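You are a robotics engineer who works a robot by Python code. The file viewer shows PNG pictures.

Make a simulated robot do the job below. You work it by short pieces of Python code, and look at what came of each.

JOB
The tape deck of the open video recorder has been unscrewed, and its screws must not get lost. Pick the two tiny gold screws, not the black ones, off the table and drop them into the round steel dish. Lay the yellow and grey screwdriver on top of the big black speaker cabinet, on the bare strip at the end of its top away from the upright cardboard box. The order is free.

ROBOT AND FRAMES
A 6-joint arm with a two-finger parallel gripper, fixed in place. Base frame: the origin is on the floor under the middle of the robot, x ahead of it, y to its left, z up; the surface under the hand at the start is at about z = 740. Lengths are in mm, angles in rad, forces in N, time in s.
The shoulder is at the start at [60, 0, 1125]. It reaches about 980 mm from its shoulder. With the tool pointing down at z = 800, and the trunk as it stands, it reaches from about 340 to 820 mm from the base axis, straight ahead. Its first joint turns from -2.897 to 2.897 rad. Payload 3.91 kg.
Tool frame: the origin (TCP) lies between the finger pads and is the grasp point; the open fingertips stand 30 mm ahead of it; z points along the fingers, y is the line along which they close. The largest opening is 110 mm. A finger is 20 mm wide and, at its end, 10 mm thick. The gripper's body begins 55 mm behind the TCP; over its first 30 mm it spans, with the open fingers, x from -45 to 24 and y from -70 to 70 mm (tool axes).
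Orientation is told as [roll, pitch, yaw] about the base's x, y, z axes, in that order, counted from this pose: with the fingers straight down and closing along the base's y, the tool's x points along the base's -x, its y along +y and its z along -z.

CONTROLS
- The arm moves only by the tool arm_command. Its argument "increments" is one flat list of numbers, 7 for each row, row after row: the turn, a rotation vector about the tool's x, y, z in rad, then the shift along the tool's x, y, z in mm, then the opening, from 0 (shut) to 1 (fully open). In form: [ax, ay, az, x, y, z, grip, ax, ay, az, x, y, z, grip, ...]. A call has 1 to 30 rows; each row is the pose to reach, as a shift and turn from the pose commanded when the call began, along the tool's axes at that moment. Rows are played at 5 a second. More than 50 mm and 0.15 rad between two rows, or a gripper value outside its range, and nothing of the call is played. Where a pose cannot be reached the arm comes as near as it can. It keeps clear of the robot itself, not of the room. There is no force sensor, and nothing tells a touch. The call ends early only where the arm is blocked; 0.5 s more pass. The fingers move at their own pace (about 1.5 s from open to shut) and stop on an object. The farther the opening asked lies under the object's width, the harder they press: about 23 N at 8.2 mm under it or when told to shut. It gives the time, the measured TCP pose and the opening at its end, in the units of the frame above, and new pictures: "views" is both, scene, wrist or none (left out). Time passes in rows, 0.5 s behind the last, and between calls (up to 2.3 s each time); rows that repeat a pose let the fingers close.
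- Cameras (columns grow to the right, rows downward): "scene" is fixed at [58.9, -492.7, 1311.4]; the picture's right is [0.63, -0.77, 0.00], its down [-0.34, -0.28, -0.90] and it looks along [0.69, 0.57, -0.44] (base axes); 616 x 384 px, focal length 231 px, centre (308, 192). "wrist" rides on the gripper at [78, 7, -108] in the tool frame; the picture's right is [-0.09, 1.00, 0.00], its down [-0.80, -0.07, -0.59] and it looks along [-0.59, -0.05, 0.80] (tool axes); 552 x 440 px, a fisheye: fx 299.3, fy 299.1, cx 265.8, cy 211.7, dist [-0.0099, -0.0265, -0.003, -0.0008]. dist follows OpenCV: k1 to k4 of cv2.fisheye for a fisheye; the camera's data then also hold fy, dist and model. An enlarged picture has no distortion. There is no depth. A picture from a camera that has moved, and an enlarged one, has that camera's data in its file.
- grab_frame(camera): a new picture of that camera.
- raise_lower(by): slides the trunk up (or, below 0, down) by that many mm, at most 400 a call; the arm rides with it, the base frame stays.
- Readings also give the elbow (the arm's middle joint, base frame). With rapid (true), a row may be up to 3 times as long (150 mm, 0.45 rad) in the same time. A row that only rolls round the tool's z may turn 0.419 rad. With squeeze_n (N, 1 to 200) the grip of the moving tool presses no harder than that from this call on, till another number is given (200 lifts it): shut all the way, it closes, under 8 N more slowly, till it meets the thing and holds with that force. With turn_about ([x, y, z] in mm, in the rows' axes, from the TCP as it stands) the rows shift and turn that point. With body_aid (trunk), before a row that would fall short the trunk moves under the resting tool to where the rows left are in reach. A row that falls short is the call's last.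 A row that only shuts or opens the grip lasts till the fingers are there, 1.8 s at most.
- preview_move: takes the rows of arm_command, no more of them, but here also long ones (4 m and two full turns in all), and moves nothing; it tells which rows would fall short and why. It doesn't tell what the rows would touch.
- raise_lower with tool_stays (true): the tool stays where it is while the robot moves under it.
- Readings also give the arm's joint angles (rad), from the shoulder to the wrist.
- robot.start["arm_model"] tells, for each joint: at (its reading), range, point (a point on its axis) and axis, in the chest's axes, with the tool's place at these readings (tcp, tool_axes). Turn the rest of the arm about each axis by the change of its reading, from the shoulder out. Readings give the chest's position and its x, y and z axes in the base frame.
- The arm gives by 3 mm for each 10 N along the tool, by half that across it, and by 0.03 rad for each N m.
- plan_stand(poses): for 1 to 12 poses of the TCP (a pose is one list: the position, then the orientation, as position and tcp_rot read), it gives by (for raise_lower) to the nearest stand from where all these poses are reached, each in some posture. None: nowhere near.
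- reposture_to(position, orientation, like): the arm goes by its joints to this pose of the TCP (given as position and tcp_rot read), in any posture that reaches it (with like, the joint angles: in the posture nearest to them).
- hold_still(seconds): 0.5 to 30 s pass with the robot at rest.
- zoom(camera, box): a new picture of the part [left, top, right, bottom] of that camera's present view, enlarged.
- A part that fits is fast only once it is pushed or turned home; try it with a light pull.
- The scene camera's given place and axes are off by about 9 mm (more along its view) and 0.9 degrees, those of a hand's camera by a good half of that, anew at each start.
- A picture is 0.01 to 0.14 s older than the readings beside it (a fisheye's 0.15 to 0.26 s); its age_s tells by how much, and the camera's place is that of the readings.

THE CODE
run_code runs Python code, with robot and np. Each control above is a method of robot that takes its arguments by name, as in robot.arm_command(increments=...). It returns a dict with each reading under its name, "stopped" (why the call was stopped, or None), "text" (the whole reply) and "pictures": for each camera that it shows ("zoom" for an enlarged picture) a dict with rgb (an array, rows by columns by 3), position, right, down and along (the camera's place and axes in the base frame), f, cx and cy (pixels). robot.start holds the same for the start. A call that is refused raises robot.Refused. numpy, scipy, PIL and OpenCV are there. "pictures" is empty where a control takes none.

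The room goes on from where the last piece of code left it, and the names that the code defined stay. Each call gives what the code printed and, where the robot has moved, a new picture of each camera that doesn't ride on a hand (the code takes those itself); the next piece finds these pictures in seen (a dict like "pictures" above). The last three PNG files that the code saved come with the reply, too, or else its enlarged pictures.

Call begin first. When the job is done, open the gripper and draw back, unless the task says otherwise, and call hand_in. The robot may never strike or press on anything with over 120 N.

Request:
begin()

```text
The code runs in /workdir/runs/start0.
clock: 0.0
position: [483.4, -234.1, 1120.0]
tcp_rot: [0.0, 0.0, -0.001]
width: 110.1
joint angles: [0.504, 0.297, 0.0, 1.857, 0.0, 0.988, -0.504]
elbow: [191.7, -71.5, 1494.1]
trunk travel left (down, up): [-550.0, 60.0]
chest position: [0.6, -0.3, 1125.4]
chest axes: [[1.0, -0.0001, -0.0001], [0.0001, 1.0, 0.0], [0.0001, 0.0, 1.0]]
at 0 s; pictures: scene
```

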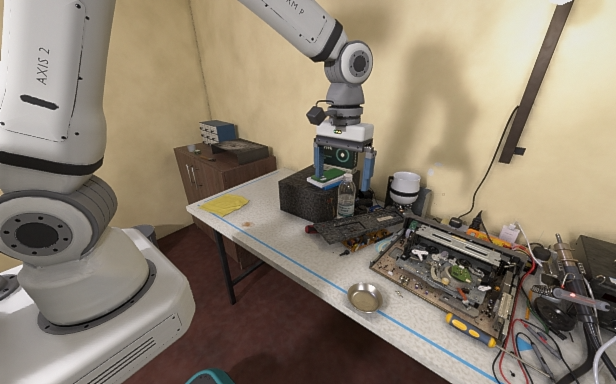

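```python
import os
from PIL import Image
print(robot.start.keys())
print(robot.start['arm_model'])
for k,v in robot.start['pictures'].items(): print(k,{a:b for a,b in v.items() if a!='rgb'})
def save(p,name,s=1):
    im=Image.fromarray(p['rgb'] if isinstance(p,dict) else p)
    if s!=1: im=im.resize((int(im.width*s),int(im.height*s)),Image.LANCZOS)
    im.save(name)
r=robot.grab_frame(camera='wrist'); w=r['pictures']['wrist']; save(w,'w.png',2); print({a:b for a,b in w.items() if a!='rgb'})
r=robot.zoom(camera='scene',box=[330,220,570,384]); z1=r['pictures']['zoom']; save(z1,'z1.png'); print(z1['rgb'].shape,{a:b for a,b in z1.items() if a!='rgb'})
r=robot.zoom(camera='scene',box=[250,120,430,260]); z2=r['pictures']['zoom']; save(z2,'z2.png')
```

```text
dict_keys(['stopped', 'text', 'clock', 'position', 'tcp_rot', 'width', 'joint angles', 'elbow', 'trunk travel left (down, up)', 'chest position', 'chest axes', 'pictures', 'arm_model'])
{'at': [0.50492, 0.29671, 0.0, 1.85703, -0.00017, 0.98786, -0.5044], 'range': [[-2.86234, 2.86234], [-1.46608, 2.05949], [0.0, 0.0], [0.03491, 2.56563], [-2.86234, 2.86234], [-2.00713, 2.00713], [-3.00197, 3.00197]], 'point': [[59.9, 0.0, -159.8], [59.9, 0.0, 0.2], [90.6, -17.0, 114.9], [193.8, -74.0, 371.7], [298.5, -131.9, 338.0], [482.4, -233.5, 199.6], [482.4, -233.5, 129.6]], 'axis': [[0.0001, 0.0, -1.0], [0.4837, 0.8752, 0.0001], [0.0, 0.0, 0.0], [0.4837, 0.8752, 0.0001], [0.7307, -0.4038, -0.5504], [0.4837, 0.8753, -0.0001], [0.0001, -0.0001, -1.0]], 'slides': [False, False, False, False, False, False, False], 'tcp': [482.4, -233.6, -5.4], 'tool_axes': [[-1.0, 0.0004, -0.0001], [0.0004, 1.0, -0.0001], [0.0001, -0.0001, -1.0]]}
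scene {'position': array([  58.9, -492.7, 1311.4]), 'right': array([ 0.6339, -0.7734,  0.    ]), 'down': array([-0.3403, -0.2789, -0.898 ]), 'along': array([ 0.6946,  0.5692, -0.4399]), 'f': 231.1, 'cx': 308.0, 'cy': 192.0, 'age_s': 0.098}
wrist {'position': array([ 404.9, -226.5, 1227.4]), 'right': array([ 8.93e-02,  9.96e-01, -5.00e-04]), 'down': array([ 0.801 , -0.0715,  0.5943]), 'along': array([ 0.5918, -0.0535, -0.8043]), 'f': 299.3, 'cx': 265.8, 'cy': 211.7, 'fy': 299.1, 'dist': array([-0.0099, -0.0265, -0.003 , -0.0008]), 'model': 'fisheye', 'age_s': 0.233}
{'position': array([ 404.9, -226.5, 1227.4]), 'right': array([ 8.93e-02,  9.96e-01, -5.00e-04]), 'down': array([ 0.801 , -0.0715,  0.5943]), 'along': array([ 0.5918, -0.0535, -0.8043]), 'f': 299.3, 'cx': 265.8, 'cy': 211.7, 'fy': 299.1, 'dist': array([-0.0099, -0.0265, -0.003 , -0.0008]), 'model': 'fisheye', 'age_s': 0.233}
(384, 616, 3) {'position': array([  58.9, -492.7, 1311.4]), 'right': array([ 0.6339, -0.7734,  0.    ]), 'down': array([-0.3403, -0.2789, -0.898 ]), 'along': array([ 0.6946,  0.5692, -0.4399]), 'f': 541.1, 'cx': -24.5, 'cy': -65.6, 'age_s': 0.098}
at 0 s; pictures: w.png, z1.png, z2.png
```

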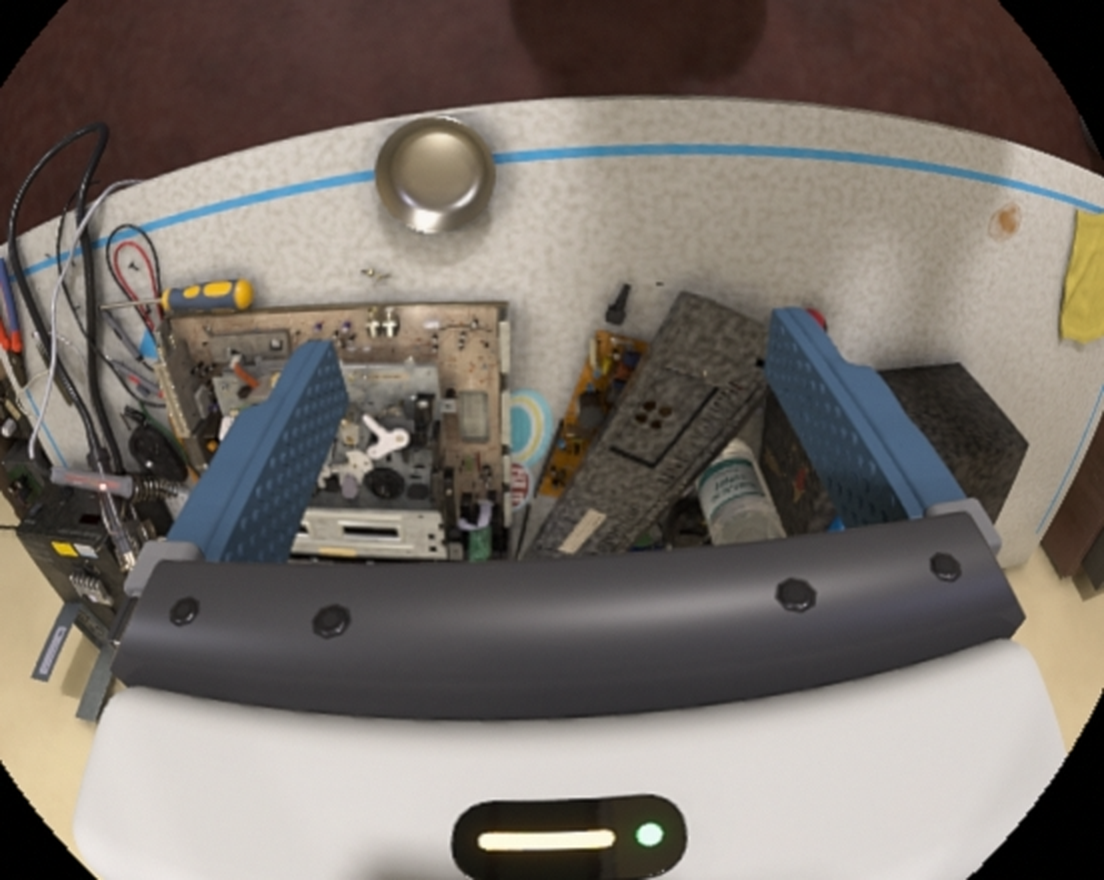

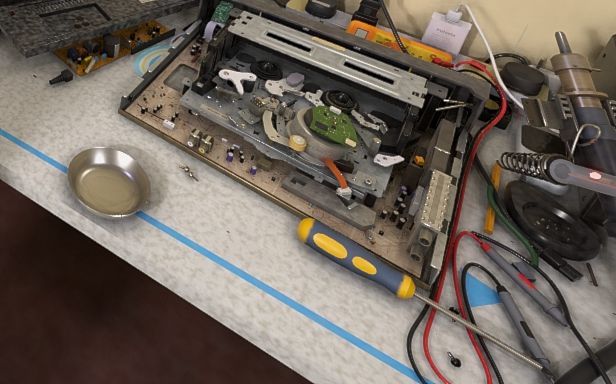

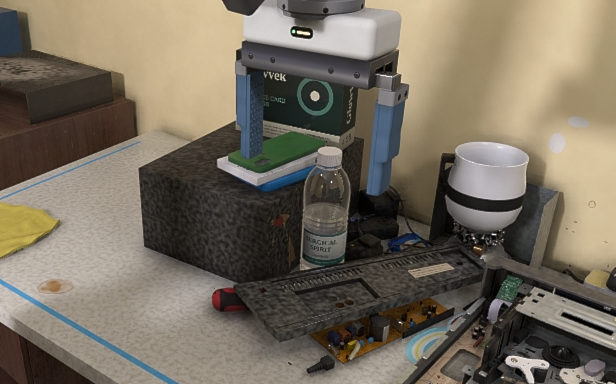

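```python
r=robot.zoom(camera='scene',box=[375,265,435,305]); z1=r['pictures']['zoom']; save(z1,'z1.png',1.5); print(z1['rgb'].shape,{a:b for a,b in z1.items() if a!='rgb'})
r=robot.zoom(camera='wrist',box=[150,100,240,172]); z2=r['pictures']['zoom']; save(z2,'z2.png',1.5); print(z2['rgb'].shape,{a:b for a,b in z2.items() if a!='rgb'})
r=robot.zoom(camera='scene',box=[440,290,580,384]); z3=r['pictures']['zoom']; save(z3,'z3.png',1.5)
```

```text
(384, 616, 3) {'position': array([  58.9, -492.7, 1311.4]), 'right': array([ 0.6339, -0.7734,  0.    ]), 'down': array([-0.3403, -0.2789, -0.898 ]), 'along': array([ 0.6946,  0.5692, -0.4399]), 'f': 2218.5, 'cx': -623.2, 'cy': -700.8, 'age_s': 0.098}
(552, 552, 3) {'position': array([ 404.9, -226.5, 1227.4]), 'right': array([ 8.93e-02,  9.96e-01, -5.00e-04]), 'down': array([ 0.801 , -0.0715,  0.5943]), 'along': array([ 0.5918, -0.0535, -0.8043]), 'f': 1599.5, 'cx': 690.9, 'cy': 716.1, 'age_s': 0.233}
at 0 s; pictures: z1.png, z2.png, z3.png
```

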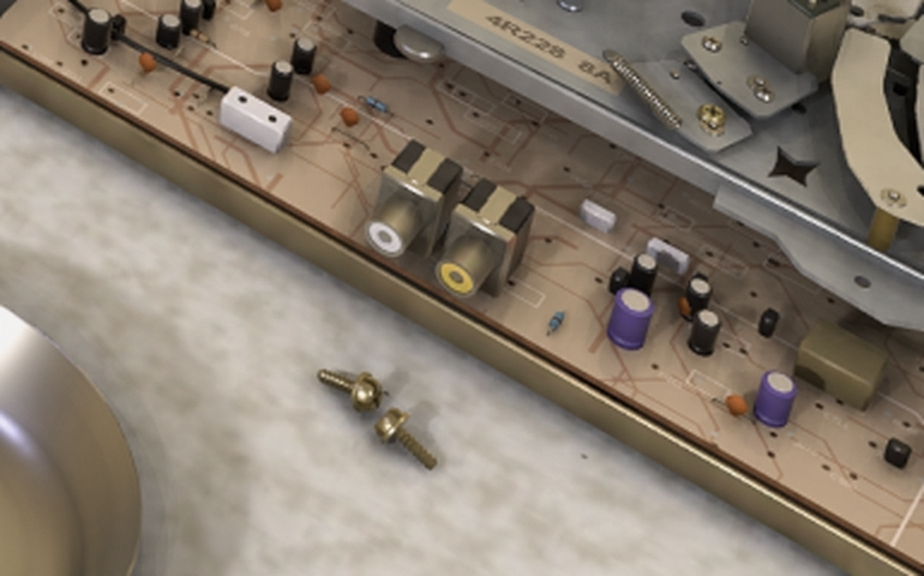

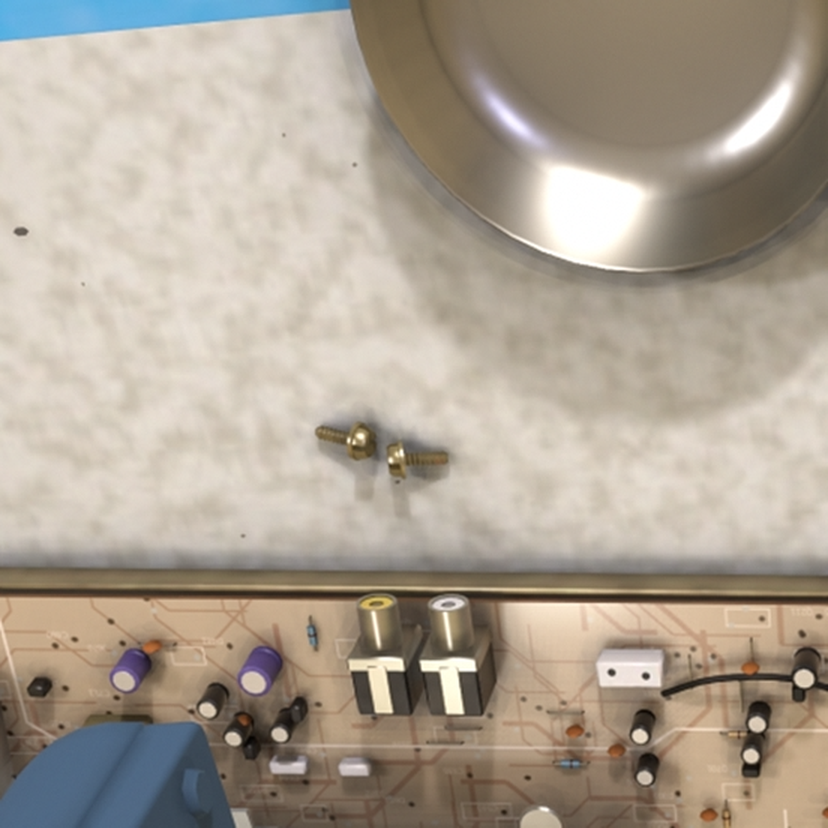

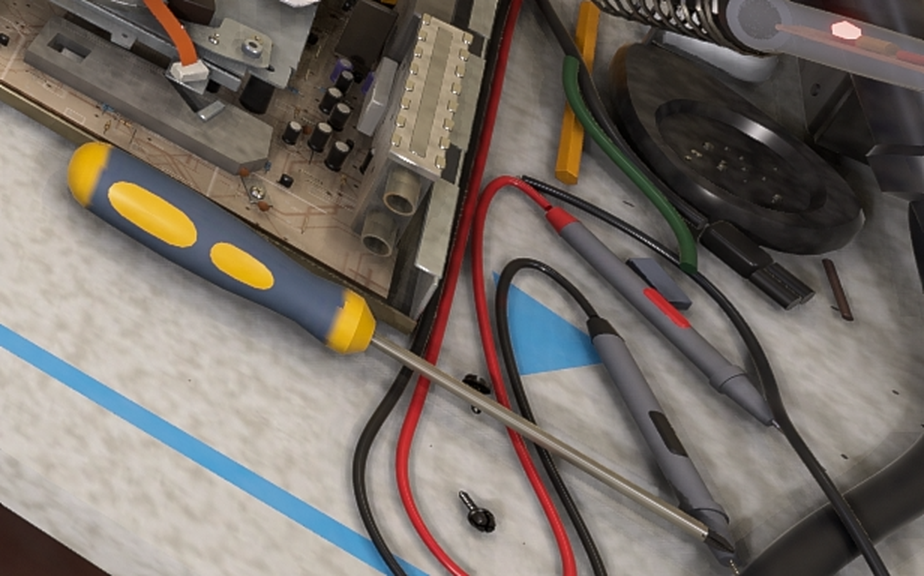

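```python
import cv2
from scipy.spatial.transform import Rotation as Rot
np.set_printoptions(precision=2,suppress=True,linewidth=150)
def ray(p,u,v):
    if p.get('model')=='fisheye':
        K=np.array([[p['f'],0,p['cx']],[0,p['fy'],p['cy']],[0,0,1.]])
        x,y=cv2.fisheye.undistortPoints(np.array([[[u,v]]],float),K,np.array(p['dist'],float))[0,0]
    else:
        x=(u-p['cx'])/p['f']; y=(v-p['cy'])/p['f']
    d=x*p['right']+y*p['down']+p['along']
    return np.array(p['position'],float),d/np.linalg.norm(d)
def onz(p,u,v,z):
    o,d=ray(p,u,v); return o+d*(z-o[2])/d[2]
def tri(rs):
    A=np.zeros((3,3));b=np.zeros(3)
    for o,d in rs:
        M=np.eye(3)-np.outer(d,d);A+=M;b+=M@o
    X=np.linalg.solve(A,b)
    return X,[float(np.linalg.norm(np.cross(X-o,d))) for o,d in rs]
def proj(p,X):
    v=np.array(X,float)-p['position']; c=np.array([v@p['right'],v@p['down'],v@p['along']])
    if p.get('model')=='fisheye':
        rr=np.hypot(c[0],c[1]); th=np.arctan2(rr,c[2]); k=p['dist']
        td=th*(1+k[0]*th**2+k[1]*th**4+k[2]*th**6+k[3]*th**8)
        return np.array([p['cx']+p['f']*td*c[0]/max(rr,1e-9),p['cy']+p['fy']*td*c[1]/max(rr,1e-9)])
    return np.array([p['cx']+p['f']*c[0]/c[2],p['cy']+p['f']*c[1]/c[2]])
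R0=np.diag([-1.,1,-1])
def Rof(rpy): return Rot.from_euler('xyz',rpy).as_matrix()@R0
def rpyof(R): return Rot.from_matrix(R@R0.T).as_euler('xyz')
print(tri([ray(z1,365/1.5,391/1.5),ray(z2,397/1.5,460/1.5)]))
print(tri([ray(z1,392/1.5,427/1.5),ray(z2,361/1.5,441/1.5)]))
for n,(u,v) in dict(h1=(397,460),t1=(447,458),h2=(361,441),t2=(316,432),edge=(380,570),edge2=(800,577),dish=(640,272)).items(): print(n,onz(z2,u/1.5,v/1.5,742))
for n,(u,v) in dict(dish=(435,175),sd_end=(253,293),sd_neck=(163,301),sd_tip=(102,307)).items(): print(n,onz(w,u/2,v/2,755))
print(robot.start['text'])
```

```text
(array([ 596.06, -386.67,  741.57]), [9.048363491396586, 9.048363491396497])
(array([ 591.84, -393.8 ,  740.26]), [9.202606282379895, 9.202606282379758])
h1 [ 589.14 -379.09  742.  ]
t1 [ 589.64 -368.44  742.  ]
h2 [ 584.35 -385.6   742.  ]
t2 [ 581.58 -394.51  742.  ]
edge [ 613.4  -388.96  742.  ]
edge2 [ 623.17 -298.1   742.  ]
dish [ 554.57 -320.46  742.  ]
dish [ 501.41 -312.38  755.  ]
sd_end [ 580.98 -499.98  755.  ]
sd_neck [ 570.7  -606.38  755.  ]
sd_tip [ 560.8  -693.93  755.  ]
clock: 0.0
position: [483.4, -234.1, 1120.0]
tcp_rot: [0.0, 0.0, -0.001]
width: 110.1
joint angles: [0.504, 0.297, 0.0, 1.857, 0.0, 0.988, -0.504]
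elbow: [191.7, -71.5, 1494.1]
trunk travel left (down, up): [-550.0, 60.0]
chest position: [0.6, -0.3, 1125.4]
chest axes: [[1.0, -0.0001, -0.0001], [0.0001, 1.0, 0.0], [0.0001, 0.0, 1.0]]
at 0 s; pictures: none, as the robot has not moved
```

```python
S=dict(p=np.array(robot.start['position'],float),R=Rof(robot.start['tcp_rot']),g=1.0,last=robot.start)
def rows_to(p,R,g=None,step=40,astep=0.12,hold=0,p0=None,R0_=None):
    P,Rc=S['p'],S['R']
    p0=P if p0 is None else p0; Ra=Rc if R0_ is None else R0_
    g=S['g'] if g is None else g
    rv=Rot.from_matrix(Ra.T@R).as_rotvec(); d=np.array(p,float)-p0
    n=int(max(1,np.ceil(np.linalg.norm(d)/step),np.ceil(np.linalg.norm(rv)/astep)))
    rows=[]
    for i in range(1,n+1):
        t=i/n; Ri=Ra@Rot.from_rotvec(rv*t).as_matrix(); pi=p0+d*t
        rows.append((pi,Ri,g))
    rows+= [rows[-1]]*hold
    return rows
def flat(rows):
    out=[]
    for pi,Ri,g in rows:
        out+=list(Rot.from_matrix(S['R'].T@Ri).as_rotvec())+list(S['R'].T@(pi-S['p']))+[g]
    return [float(x) for x in out]
def play(rows,quiet=False,**kw):
    for i in range(0,len(rows),30):
        ch=rows[i:i+30]
        r=robot.arm_command(increments=flat(ch),**kw)
        S['p'],S['R'],S['g']=ch[-1][0].copy(),ch[-1][1].copy(),ch[-1][2]; S['last']=r
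        e=np.array(r['position'])-S['p']; ea=Rot.from_matrix(Rof(r['tcp_rot'])@S['R'].T).as_rotvec()
        if r['stopped'] or np.linalg.norm(e)>6:
            print('!!',r['text']); raise RuntimeError('stopped or short')
    if not quiet: print('pos',r['position'],'rot',r['tcp_rot'],'w',r['width'],'err',e,'aerr(mrad)',ea*1000,'q',r['joint angles'])
    return r
def go(p,rpy=None,g=None,step=40,astep=0.12,hold=1,quiet=False,**kw):
    R=S['R'] if rpy is None else (rpy if np.ndim(rpy)==2 else Rof(rpy))
    return play(rows_to(p,R,g,step,astep,hold),quiet=quiet,**kw)
def prev(p,rpy=None):
    R=S['R'] if rpy is None else (rpy if np.ndim(rpy)==2 else Rof(rpy))
    rows=rows_to(p,R,None,100,0.3)
    r=robot.preview_move(increments=flat(rows)); print(r['text']); return r
def wrist(name=None,s=2):
    r=robot.grab_frame(camera='wrist'); p=r['pictures']['wrist']; p['tcp']=np.array(S['last']['position'],float); p['Rt']=Rof(S['last']['tcp_rot'])
    if name: save(p,name,s)
    return p
def zoomat(X,half=45,name=None,cam='wrist',s=1.5,ref=None):
    if ref is None: ref=wrist() if cam=='wrist' else robot.start['pictures']['scene']
    u,v=proj(ref,X); H,W=ref['rgb'].shape[:2]
    hx=half; hy=half if cam=='wrist' else half*384/616
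    u=min(max(u,hx),W-hx); v=min(max(v,hy),H-hy)
    r=robot.zoom(camera=cam,box=[int(round(u-hx)),int(round(v-hy)),int(round(u+hx)),int(round(v+hy))]); p=r['pictures']['zoom']
    p['tcp']=np.array(S['last']['position'],float); p['Rt']=Rof(S['last']['tcp_rot'])
    if name: save(p,name,s)
    return p
sc=robot.start['pictures']['scene']
for n,(u,v) in dict(spk_fl=(279,210),spk_fr=(313,222),bottle=(345,225)).items(): print(n,onz(sc,u,v,740))
prev([560,-380,1000],[0,0,0])
prev([590,-380,772],[0,0,np.pi/2])
prev([590,-380,772],[0,0,-np.pi/2])
```

```text
spk_fl [718.51 229.65 740.  ]
spk_fr [740.85  37.41 740.  ]
bottle [810.7  -84.82 740.  ]
every row is in reach
every row is in reach
every row is in reach
at 0 s; pictures: scene
```

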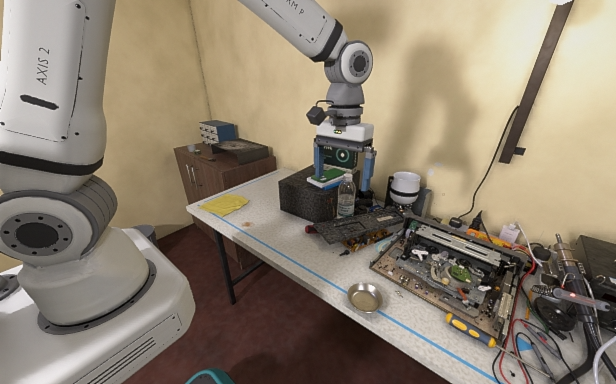

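```python
go([600,120,1150],[0,0,0])
wa=wrist('wa.png')
```

```text
pos [597.8, 119.3, 1152.4] rot [-0.002, 0.0, -0.003] w 110.1 err [-2.2 -0.7  2.4] aerr(mrad) [-2.  0. -3.] q [-0.22, 0.421, 0.0, 1.573, -0.002, 1.148, 0.222]
at 3 s; pictures: scene, wa.png
```

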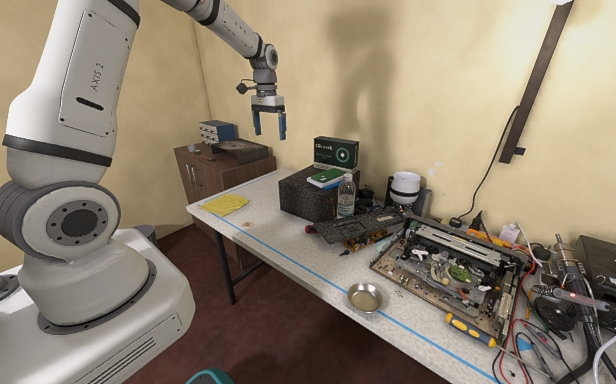

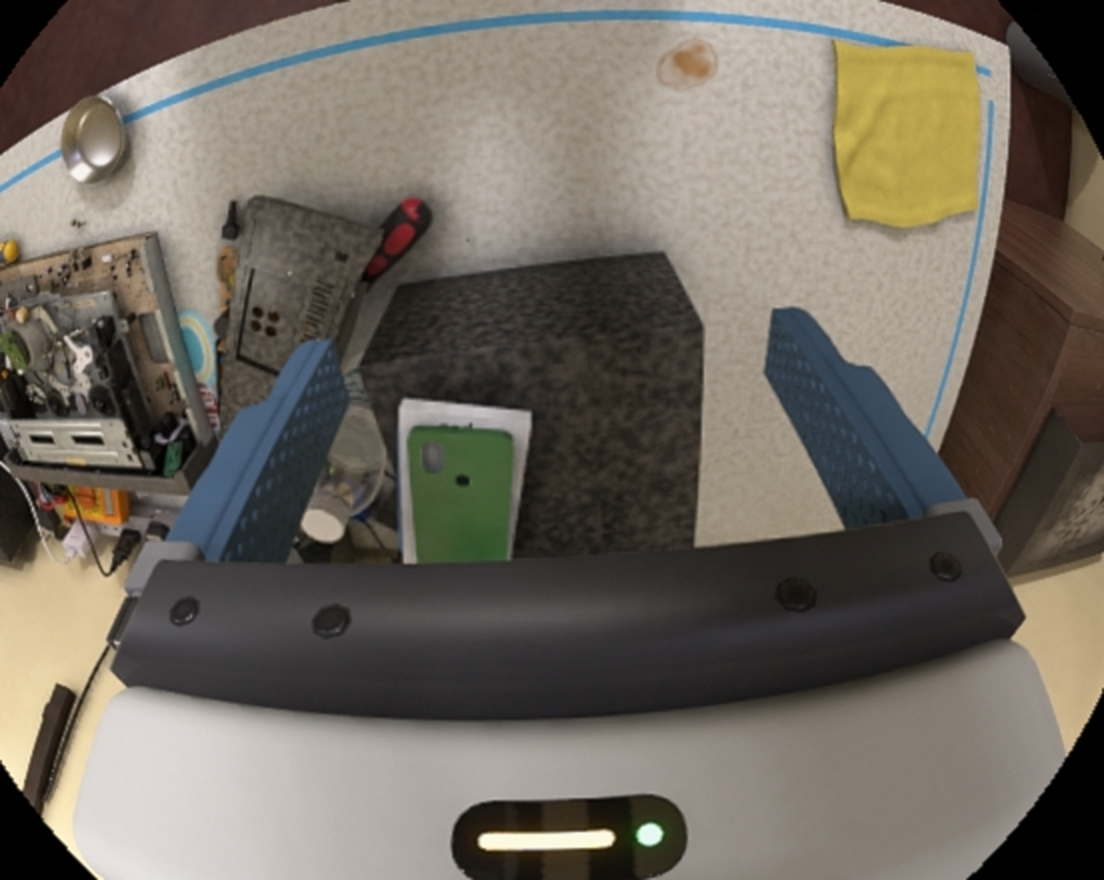

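```python
r=robot.zoom(camera='scene',box=[265,130,385,230]); zs=r['pictures']['zoom']; save(zs,'zs.png',1.8)
go([700,130,1200],[0,-0.35,0])
wb=wrist('wb.png')
```

```text
pos [702.4, 132.2, 1199.1] rot [0.001, -0.341, -0.002] w 110.1 err [ 2.4  2.2 -0.9] aerr(mrad) [ 0.95  9.   -1.66] q [-0.225, 0.492, 0.0, 1.361, -0.093, 0.955, 0.267]
at 4 s; pictures: scene, zs.png, wb.png
```

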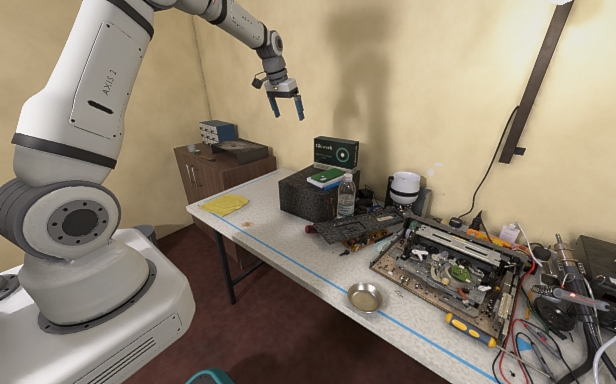

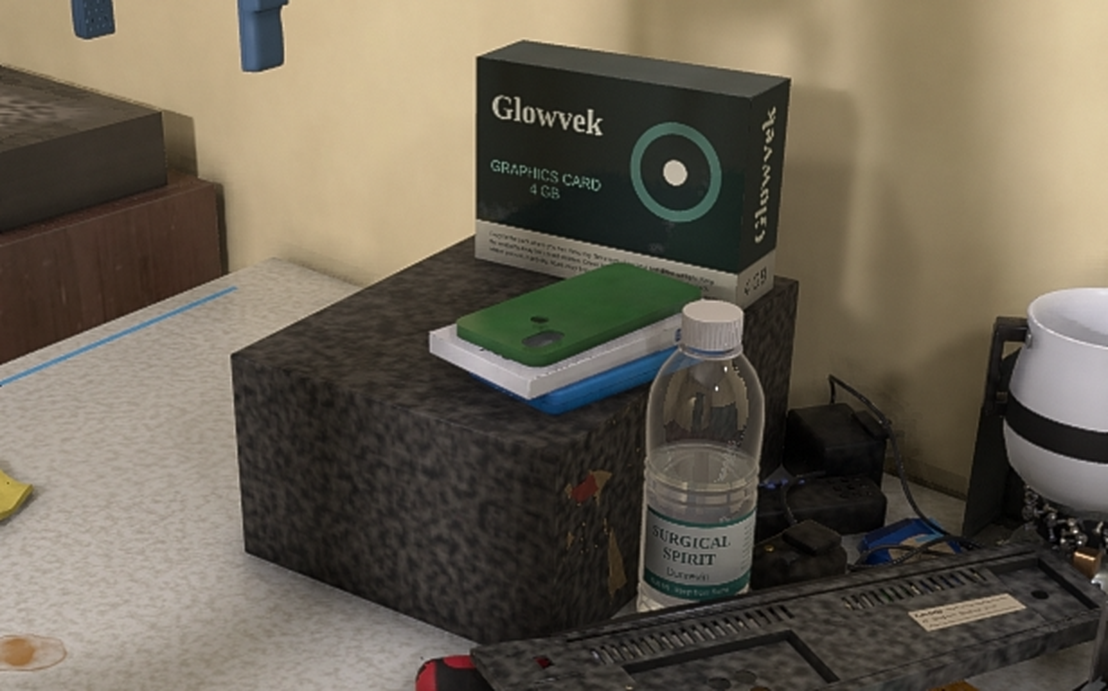

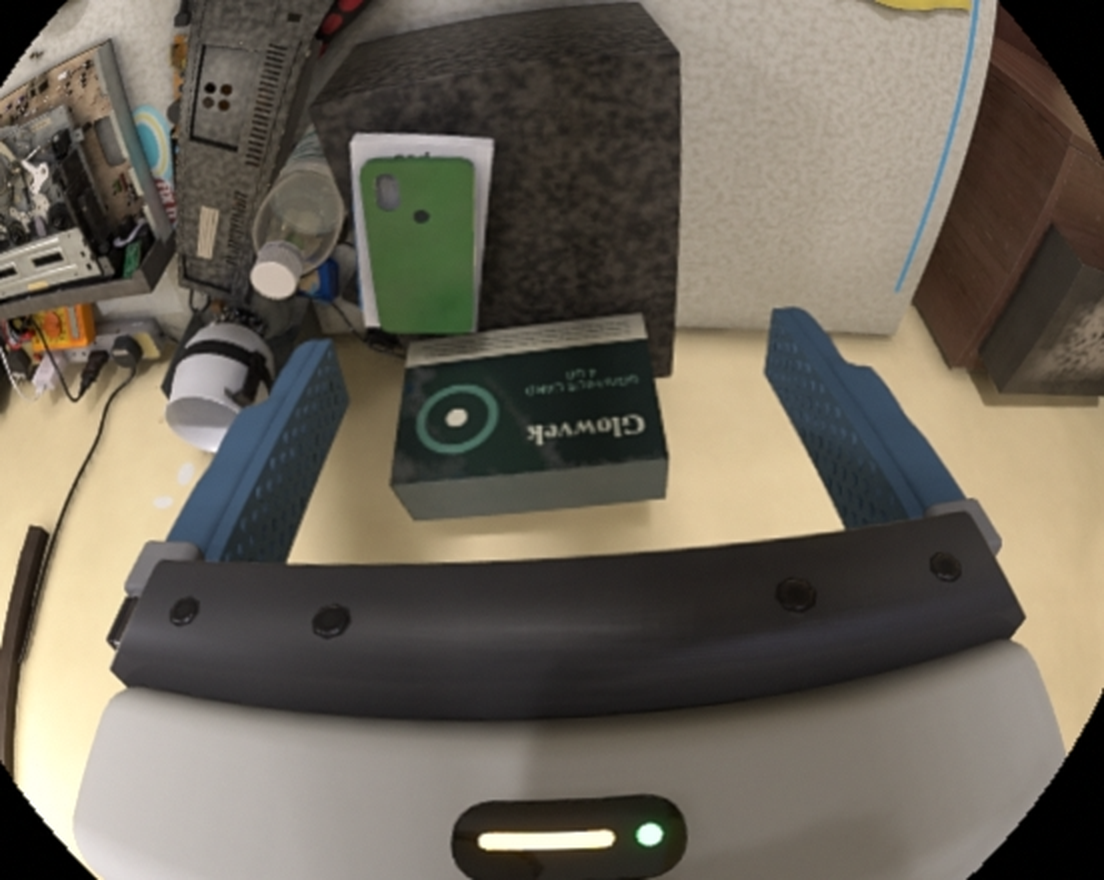

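```python
r=robot.hold_still(seconds=1); print(r['position'],r['tcp_rot']); S['last']=r
r=robot.hold_still(seconds=1); print(r['position'],r['tcp_rot']); S['last']=r
wb2=wrist(); print(wb['position'],wb2['position'],wb['along'],wb2['along'])
pts=dict(topFR=((362,365),(312,104)),topFL=((704,326),(680,52)),botFL=((665,252),(640,3)),botFR=((400,285),(355,45)),paperR=((402,399),(354,134)),paperL=((532,410),(494,139)),hole=((462,481),(421,216)))
for n,(a,b) in pts.items(): print(n,tri([ray(wa,a[0]/2,a[1]/2),ray(wb,b[0]/2,b[1]/2)]))
go([560,-100,1150],[0,0,0])
go([570,-380,1000],[0,0,0])
wc=wrist('wc.png')
```

```text
[701.9, 131.9, 1199.2] [-0.003, -0.346, 0.0]
[702.0, 131.9, 1199.2] [-0.003, -0.346, 0.0]
[ 592.2  139.  1274.9] [ 592.1  137.2 1275.7] [ 0.83 -0.05 -0.56] [ 0.83 -0.05 -0.56]
topFR (array([802.31, -70.26, 755.94]), [0.27638491018710515, 0.2763849101871721])
topFL (array([789.33, 270.39, 754.21]), [0.6238903469020678, 0.6238903469021182])
botFL (array([824.5 , 289.94, 454.22]), [0.669355780088431, 0.6693557800883367])
botFR (array([ 842.42, -100.36,  455.63]), [2.7405851249217905, 2.7405851249217443])
paperR (array([838.09, -33.26, 769.98]), [0.09308619529758254, 0.09308619529753408])
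paperL (array([874.67,  94.57, 753.91]), [0.02777478198993532, 0.027774781989935354])
hole (array([928.34,  16.63, 796.67]), [0.21026300799475145, 0.21026300799480838])
pos [558.7, -99.4, 1150.7] rot [0.001, -0.001, 0.004] w 110.1 err [-1.3  0.6  0.7] aerr(mrad) [ 1. -1.  4.] q [0.199, 0.321, 0.0, 1.73, 0.002, 1.091, -0.202]
pos [565.7, -380.1, 997.5] rot [0.001, -0.001, 0.002] w 110.1 err [-4.3 -0.1 -2.5] aerr(mrad) [ 1. -1.  2.] q [0.644, 0.777, 0.0, 1.405, 0.002, 0.96, -0.648]
at 10 s; pictures: scene, wc.png
```

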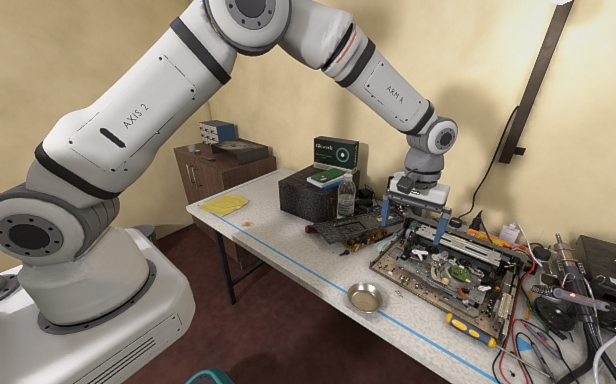

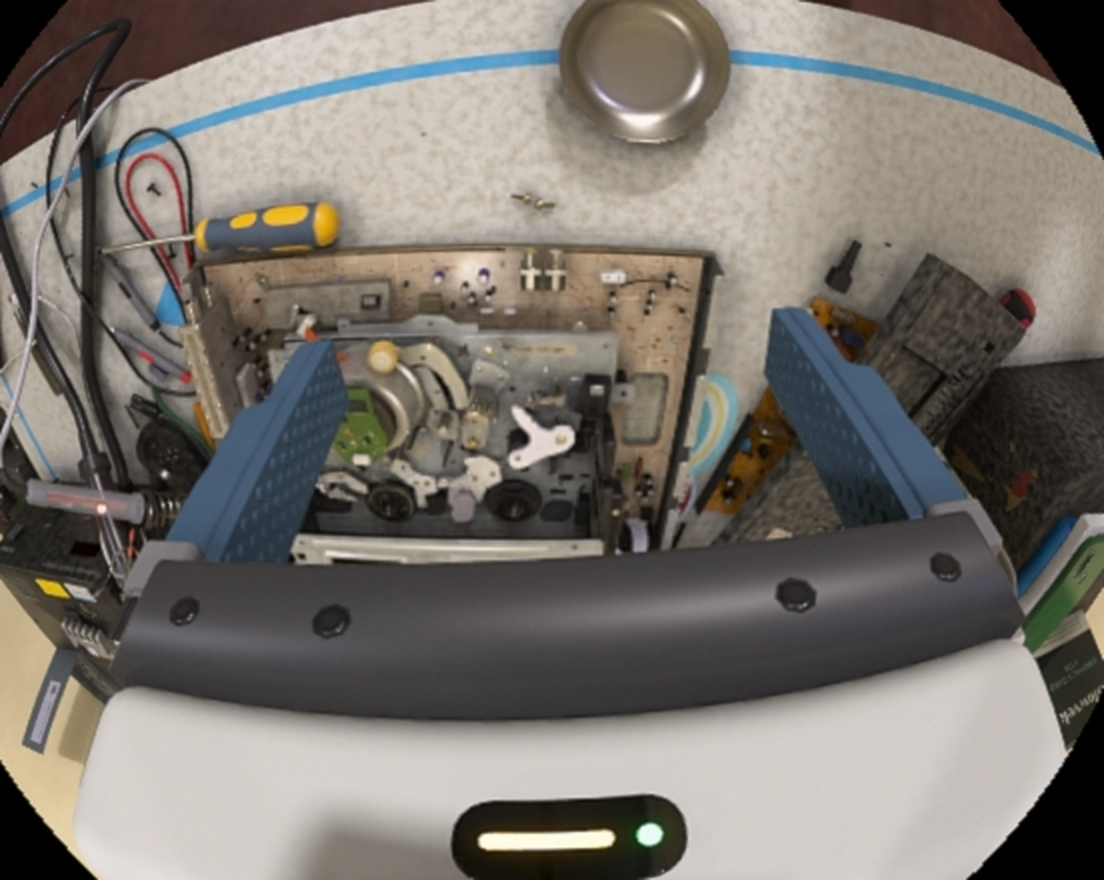

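```python
save(wb2,'wb2.png',2)
print(wa['position'],wa['right'],wa['down'],wa['along'],wa['age_s'])
print(wb['position'],wb['right'],wb['down'],wb['along'],wb['age_s'])
r=robot.hold_still(seconds=1); print(r['text']); S['last']=r
wc2=wrist('wc2.png')
for n,(a,b) in pts.items(): print(n,onz(wa,a[0]/2,a[1]/2,740),onz(wb,b[0]/2,b[1]/2,740))
```

```text
[ 519.9  126.6 1259.8] [ 0.09  1.   -0.  ] [ 0.8  -0.07  0.59] [ 0.59 -0.05 -0.8 ] 0.225
[ 592.2  139.  1274.9] [0.08 1.   0.03] [ 0.55 -0.07  0.83] [ 0.83 -0.05 -0.56] 0.231
clock: 11.2
position: [565.7, -380.0, 997.6]
tcp_rot: [0.001, -0.001, 0.002]
width: 110.1
joint angles: [0.644, 0.777, 0.0, 1.405, 0.002, 0.96, -0.648]
elbow: [310.1, -185.5, 1383.8]
trunk travel left (down, up): [-550.0, 60.0]
chest position: [0.7, -0.3, 1125.4]
chest axes: [[1.0, -0.0001, -0.0002], [0.0001, 1.0, 0.0], [0.0002, 0.0, 1.0]]
topFR [811.32 -76.8  740.  ] [808.7  -76.38 740.  ]
topFL [796.96 273.78 740.  ] [794.63 274.62 740.  ]
botFL [716.37 232.42 740.  ] [743.68 236.95 740.  ]
botFR [727.84 -18.29 740.  ] [756.04 -19.12 740.  ]
paperR [857.54 -42.94 740.  ] [852.72 -43.59 740.  ]
paperL [884.42  93.72 740.  ] [882.22  93.36 740.  ]
hole [978.4    2.94 740.  ] [968.09   2.38 740.  ]
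at 11 s; pictures: scene, wb2.png, wc2.png
```

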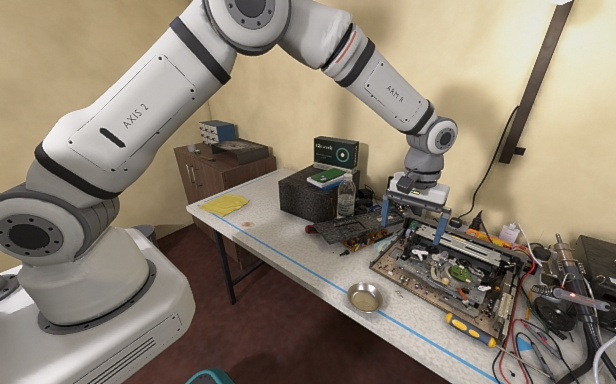

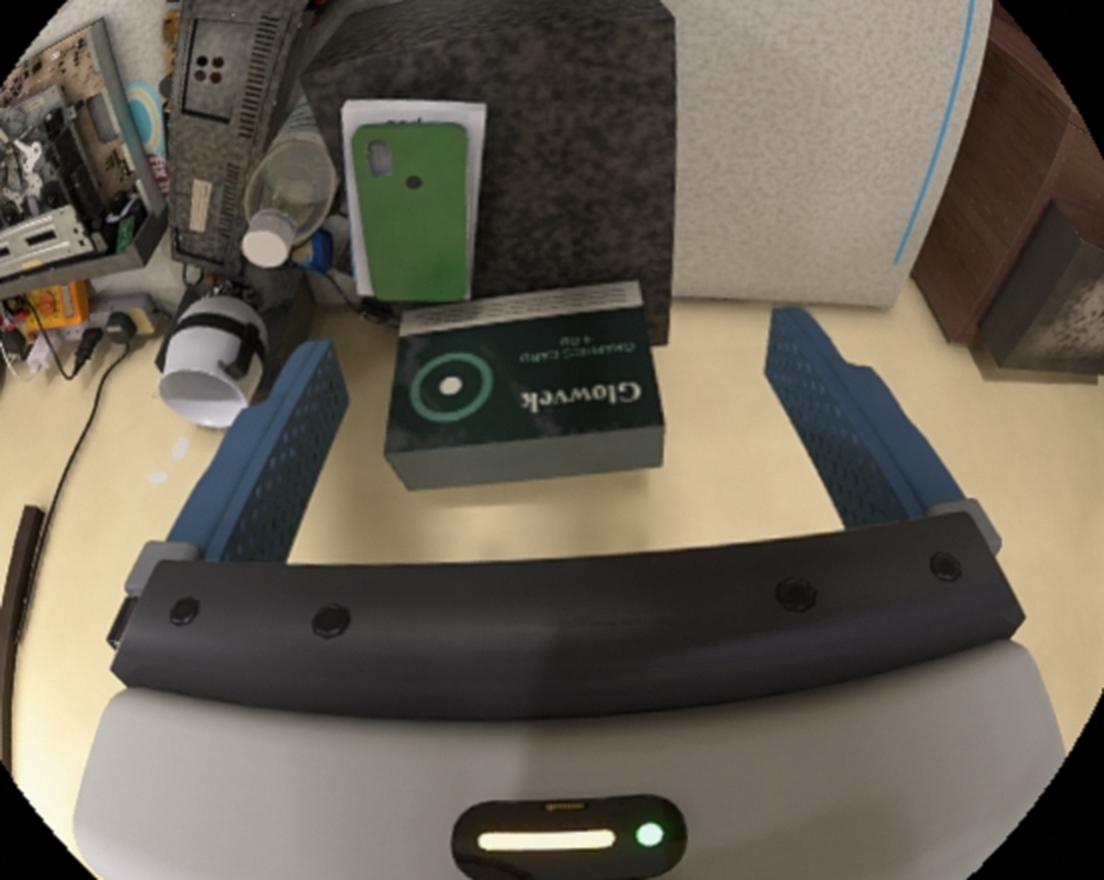

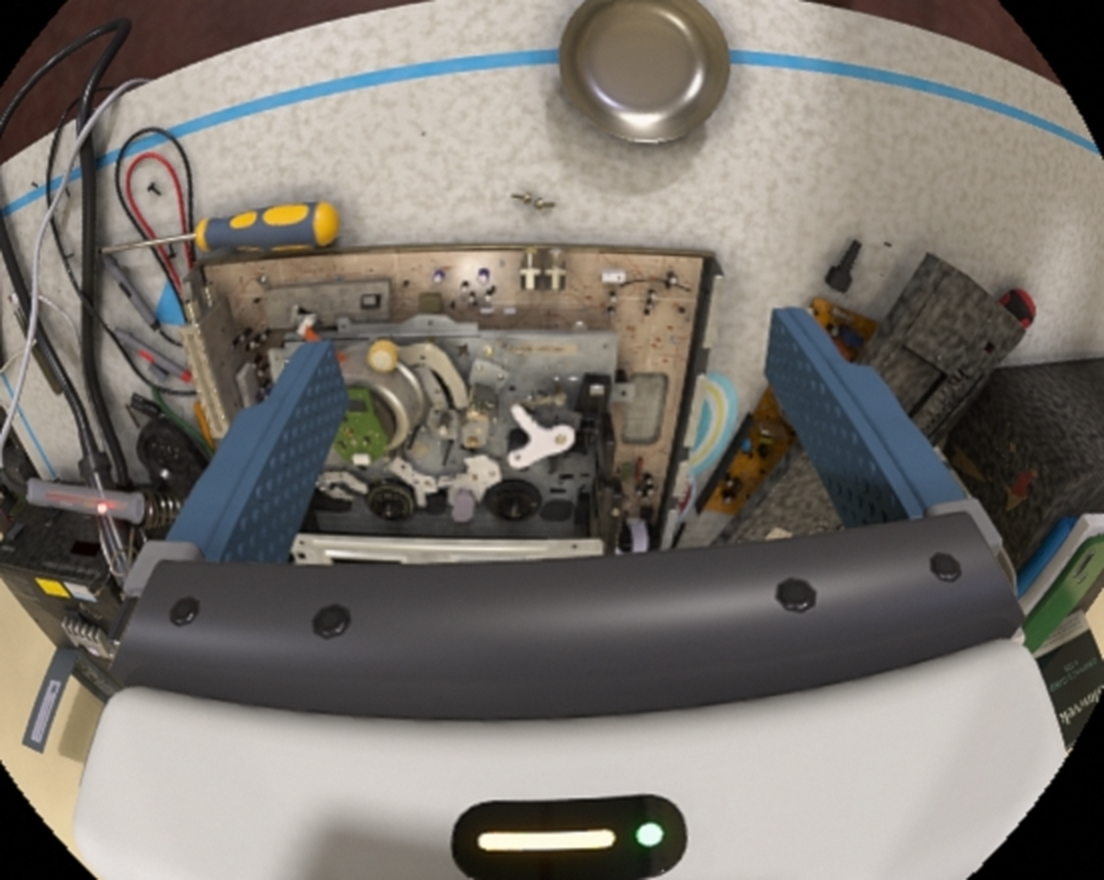

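```python
def settle(t=0.8,sync=True):
    r=robot.hold_still(seconds=t); S['last']=r
    if sync: S['p']=np.array(r['position'],float); S['R']=Rof(r['tcp_rot'])
    return r
def goto(p,rpy,g=None,step=40,astep=0.12,fix=True,quiet=False,tol=0.8,**kw):
    p=np.array(p,float); R=rpy if np.ndim(rpy)==2 else Rof(rpy)
    go(p,R,g,step,astep,hold=1,quiet=True,**kw); r=settle()
    if fix and np.linalg.norm(S['p']-p)>tol:
        go(p,R,g,hold=1,quiet=True); r=settle()
    if not quiet: print('at',r['position'],r['tcp_rot'],'w',r['width'],'q',r['joint angles'])
    return r
settle()
SC=np.array([588,-384,742.])
V=[]
def calview(name=None):
    f=wrist(); z=zoomat(SC,half=90,name=name,s=1.5,ref=f); z['q']=S['last']['joint angles']; z['full']=f; V.append(z); return z
calview()
for i,(p,y) in enumerate([([570,-384,900],0),([560,-420,900],0.8),([588,-400,900],1.57),([540,-440,960],1.57)]):
    goto(p,[0,0,y]); calview(f'c{i}.png')
```

```text
at [570.3, -382.5, 901.6] [-0.004, 0.003, -0.003] w 110.1 q [0.642, 0.932, 0.0, 1.398, -0.005, 0.813, -0.635]
at [560.3, -420.3, 899.4] [-0.006, -0.004, 0.805] w 110.1 q [0.698, 0.962, 0.0, 1.335, 0.003, 0.84, -1.504]
at [589.4, -397.9, 899.1] [0.001, -0.003, 1.571] w 110.1 q [0.646, 0.99, 0.0, 1.278, 0.003, 0.876, -2.217]
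at [540.4, -439.3, 959.2] [-0.004, 0.003, 1.568] w 110.1 q [0.742, 0.867, 0.0, 1.342, 0.002, 0.925, -2.311]
at 27 s; pictures: scene, c1.png, c2.png, c3.png
```

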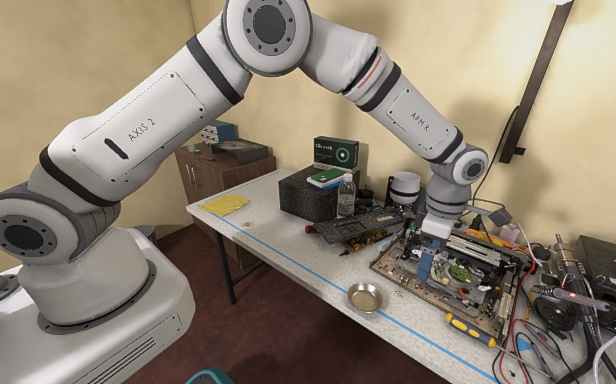

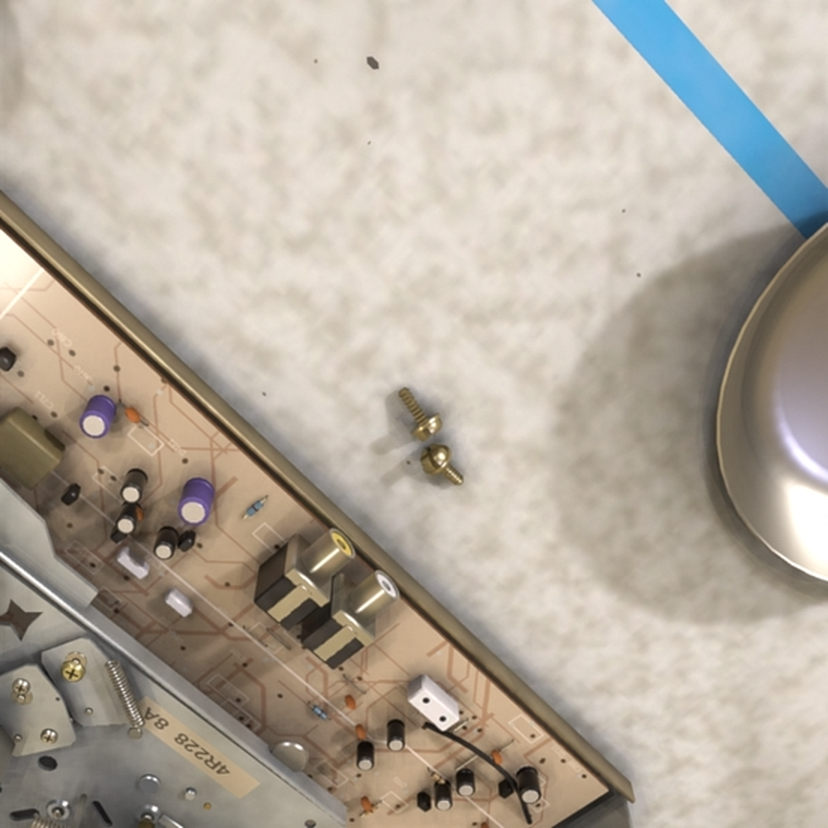

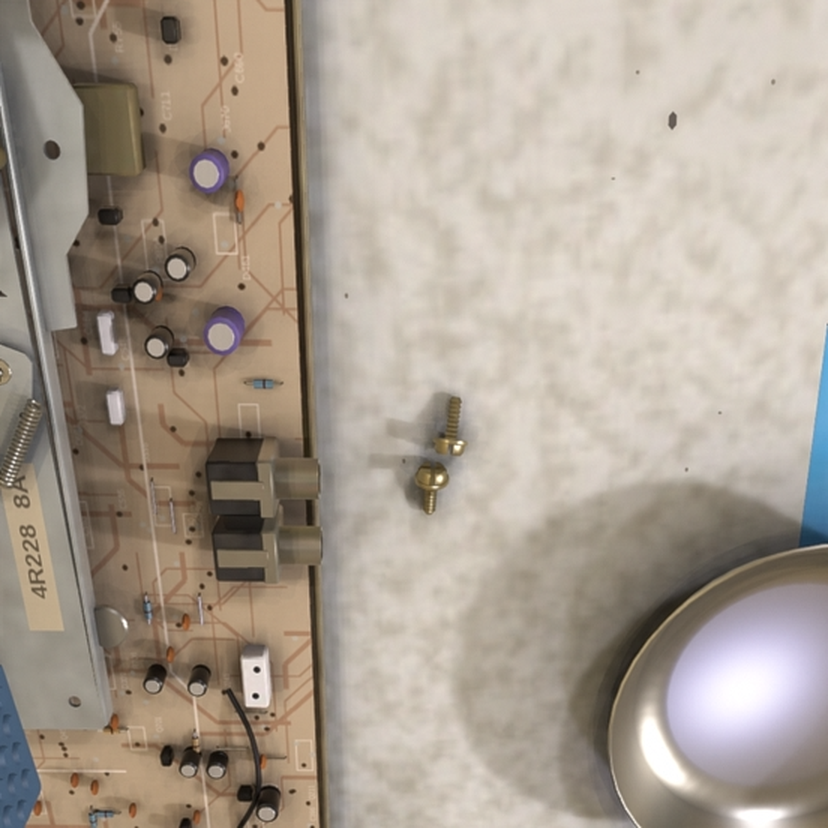

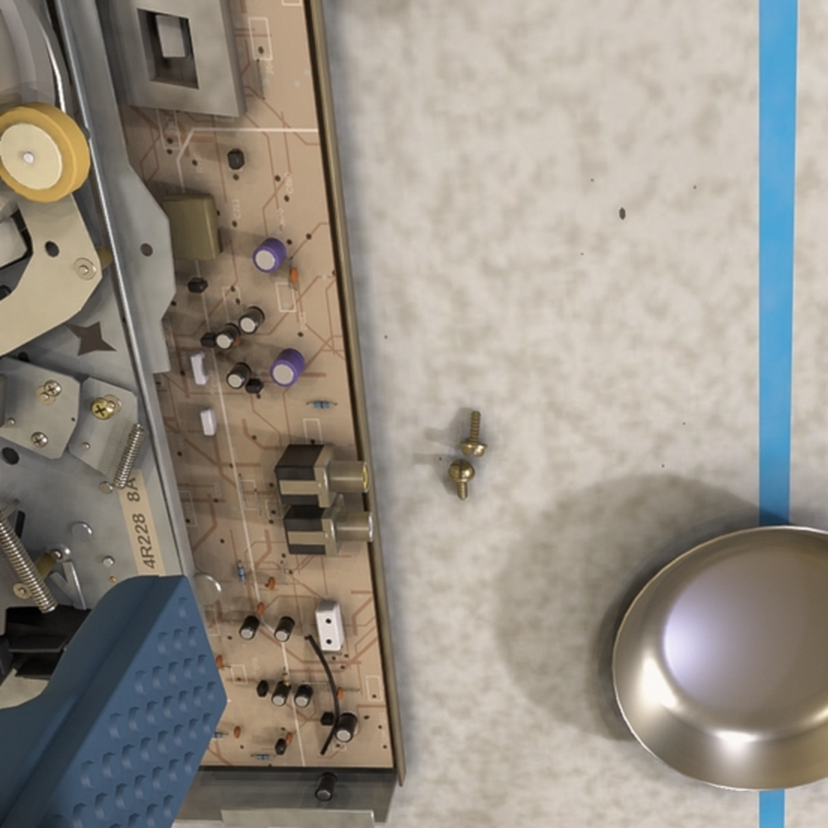

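```python
for i,(p,y) in enumerate([([520,-380,900],0.0),([570,-350,900],-0.8),([588,-365,890],-1.57),([550,-340,930],-1.57),([590,-384,860],-1.57)]):
    goto(p,[0,0,y],fix=False); calview(f'c{i}.png')
```

```text
at [517.5, -377.7, 898.7] [-0.001, 0.004, 0.007] w 110.1 q [0.688, 0.85, 0.0, 1.588, -0.009, 0.707, -0.689]
at [570.7, -351.6, 900.3] [-0.003, -0.005, -0.808] w 110.1 q [0.6, 0.894, 0.0, 1.484, -0.002, 0.761, 0.209]
at [588.8, -364.1, 890.6] [0.001, 0.004, -1.569] w 110.1 q [0.604, 0.956, 0.0, 1.381, 0.007, 0.805, 0.96]
at [548.5, -338.9, 929.9] [0.001, 0.004, -1.569] w 110.1 q [0.609, 0.798, 0.0, 1.581, 0.007, 0.764, 0.955]
at [592.1, -387.1, 858.8] [-0.004, -0.006, -1.568] w 110.1 q [0.627, 1.042, 0.0, 1.297, -0.009, 0.803, 0.948]
at 40 s; pictures: scene, c2.png, c3.png, c4.png
```

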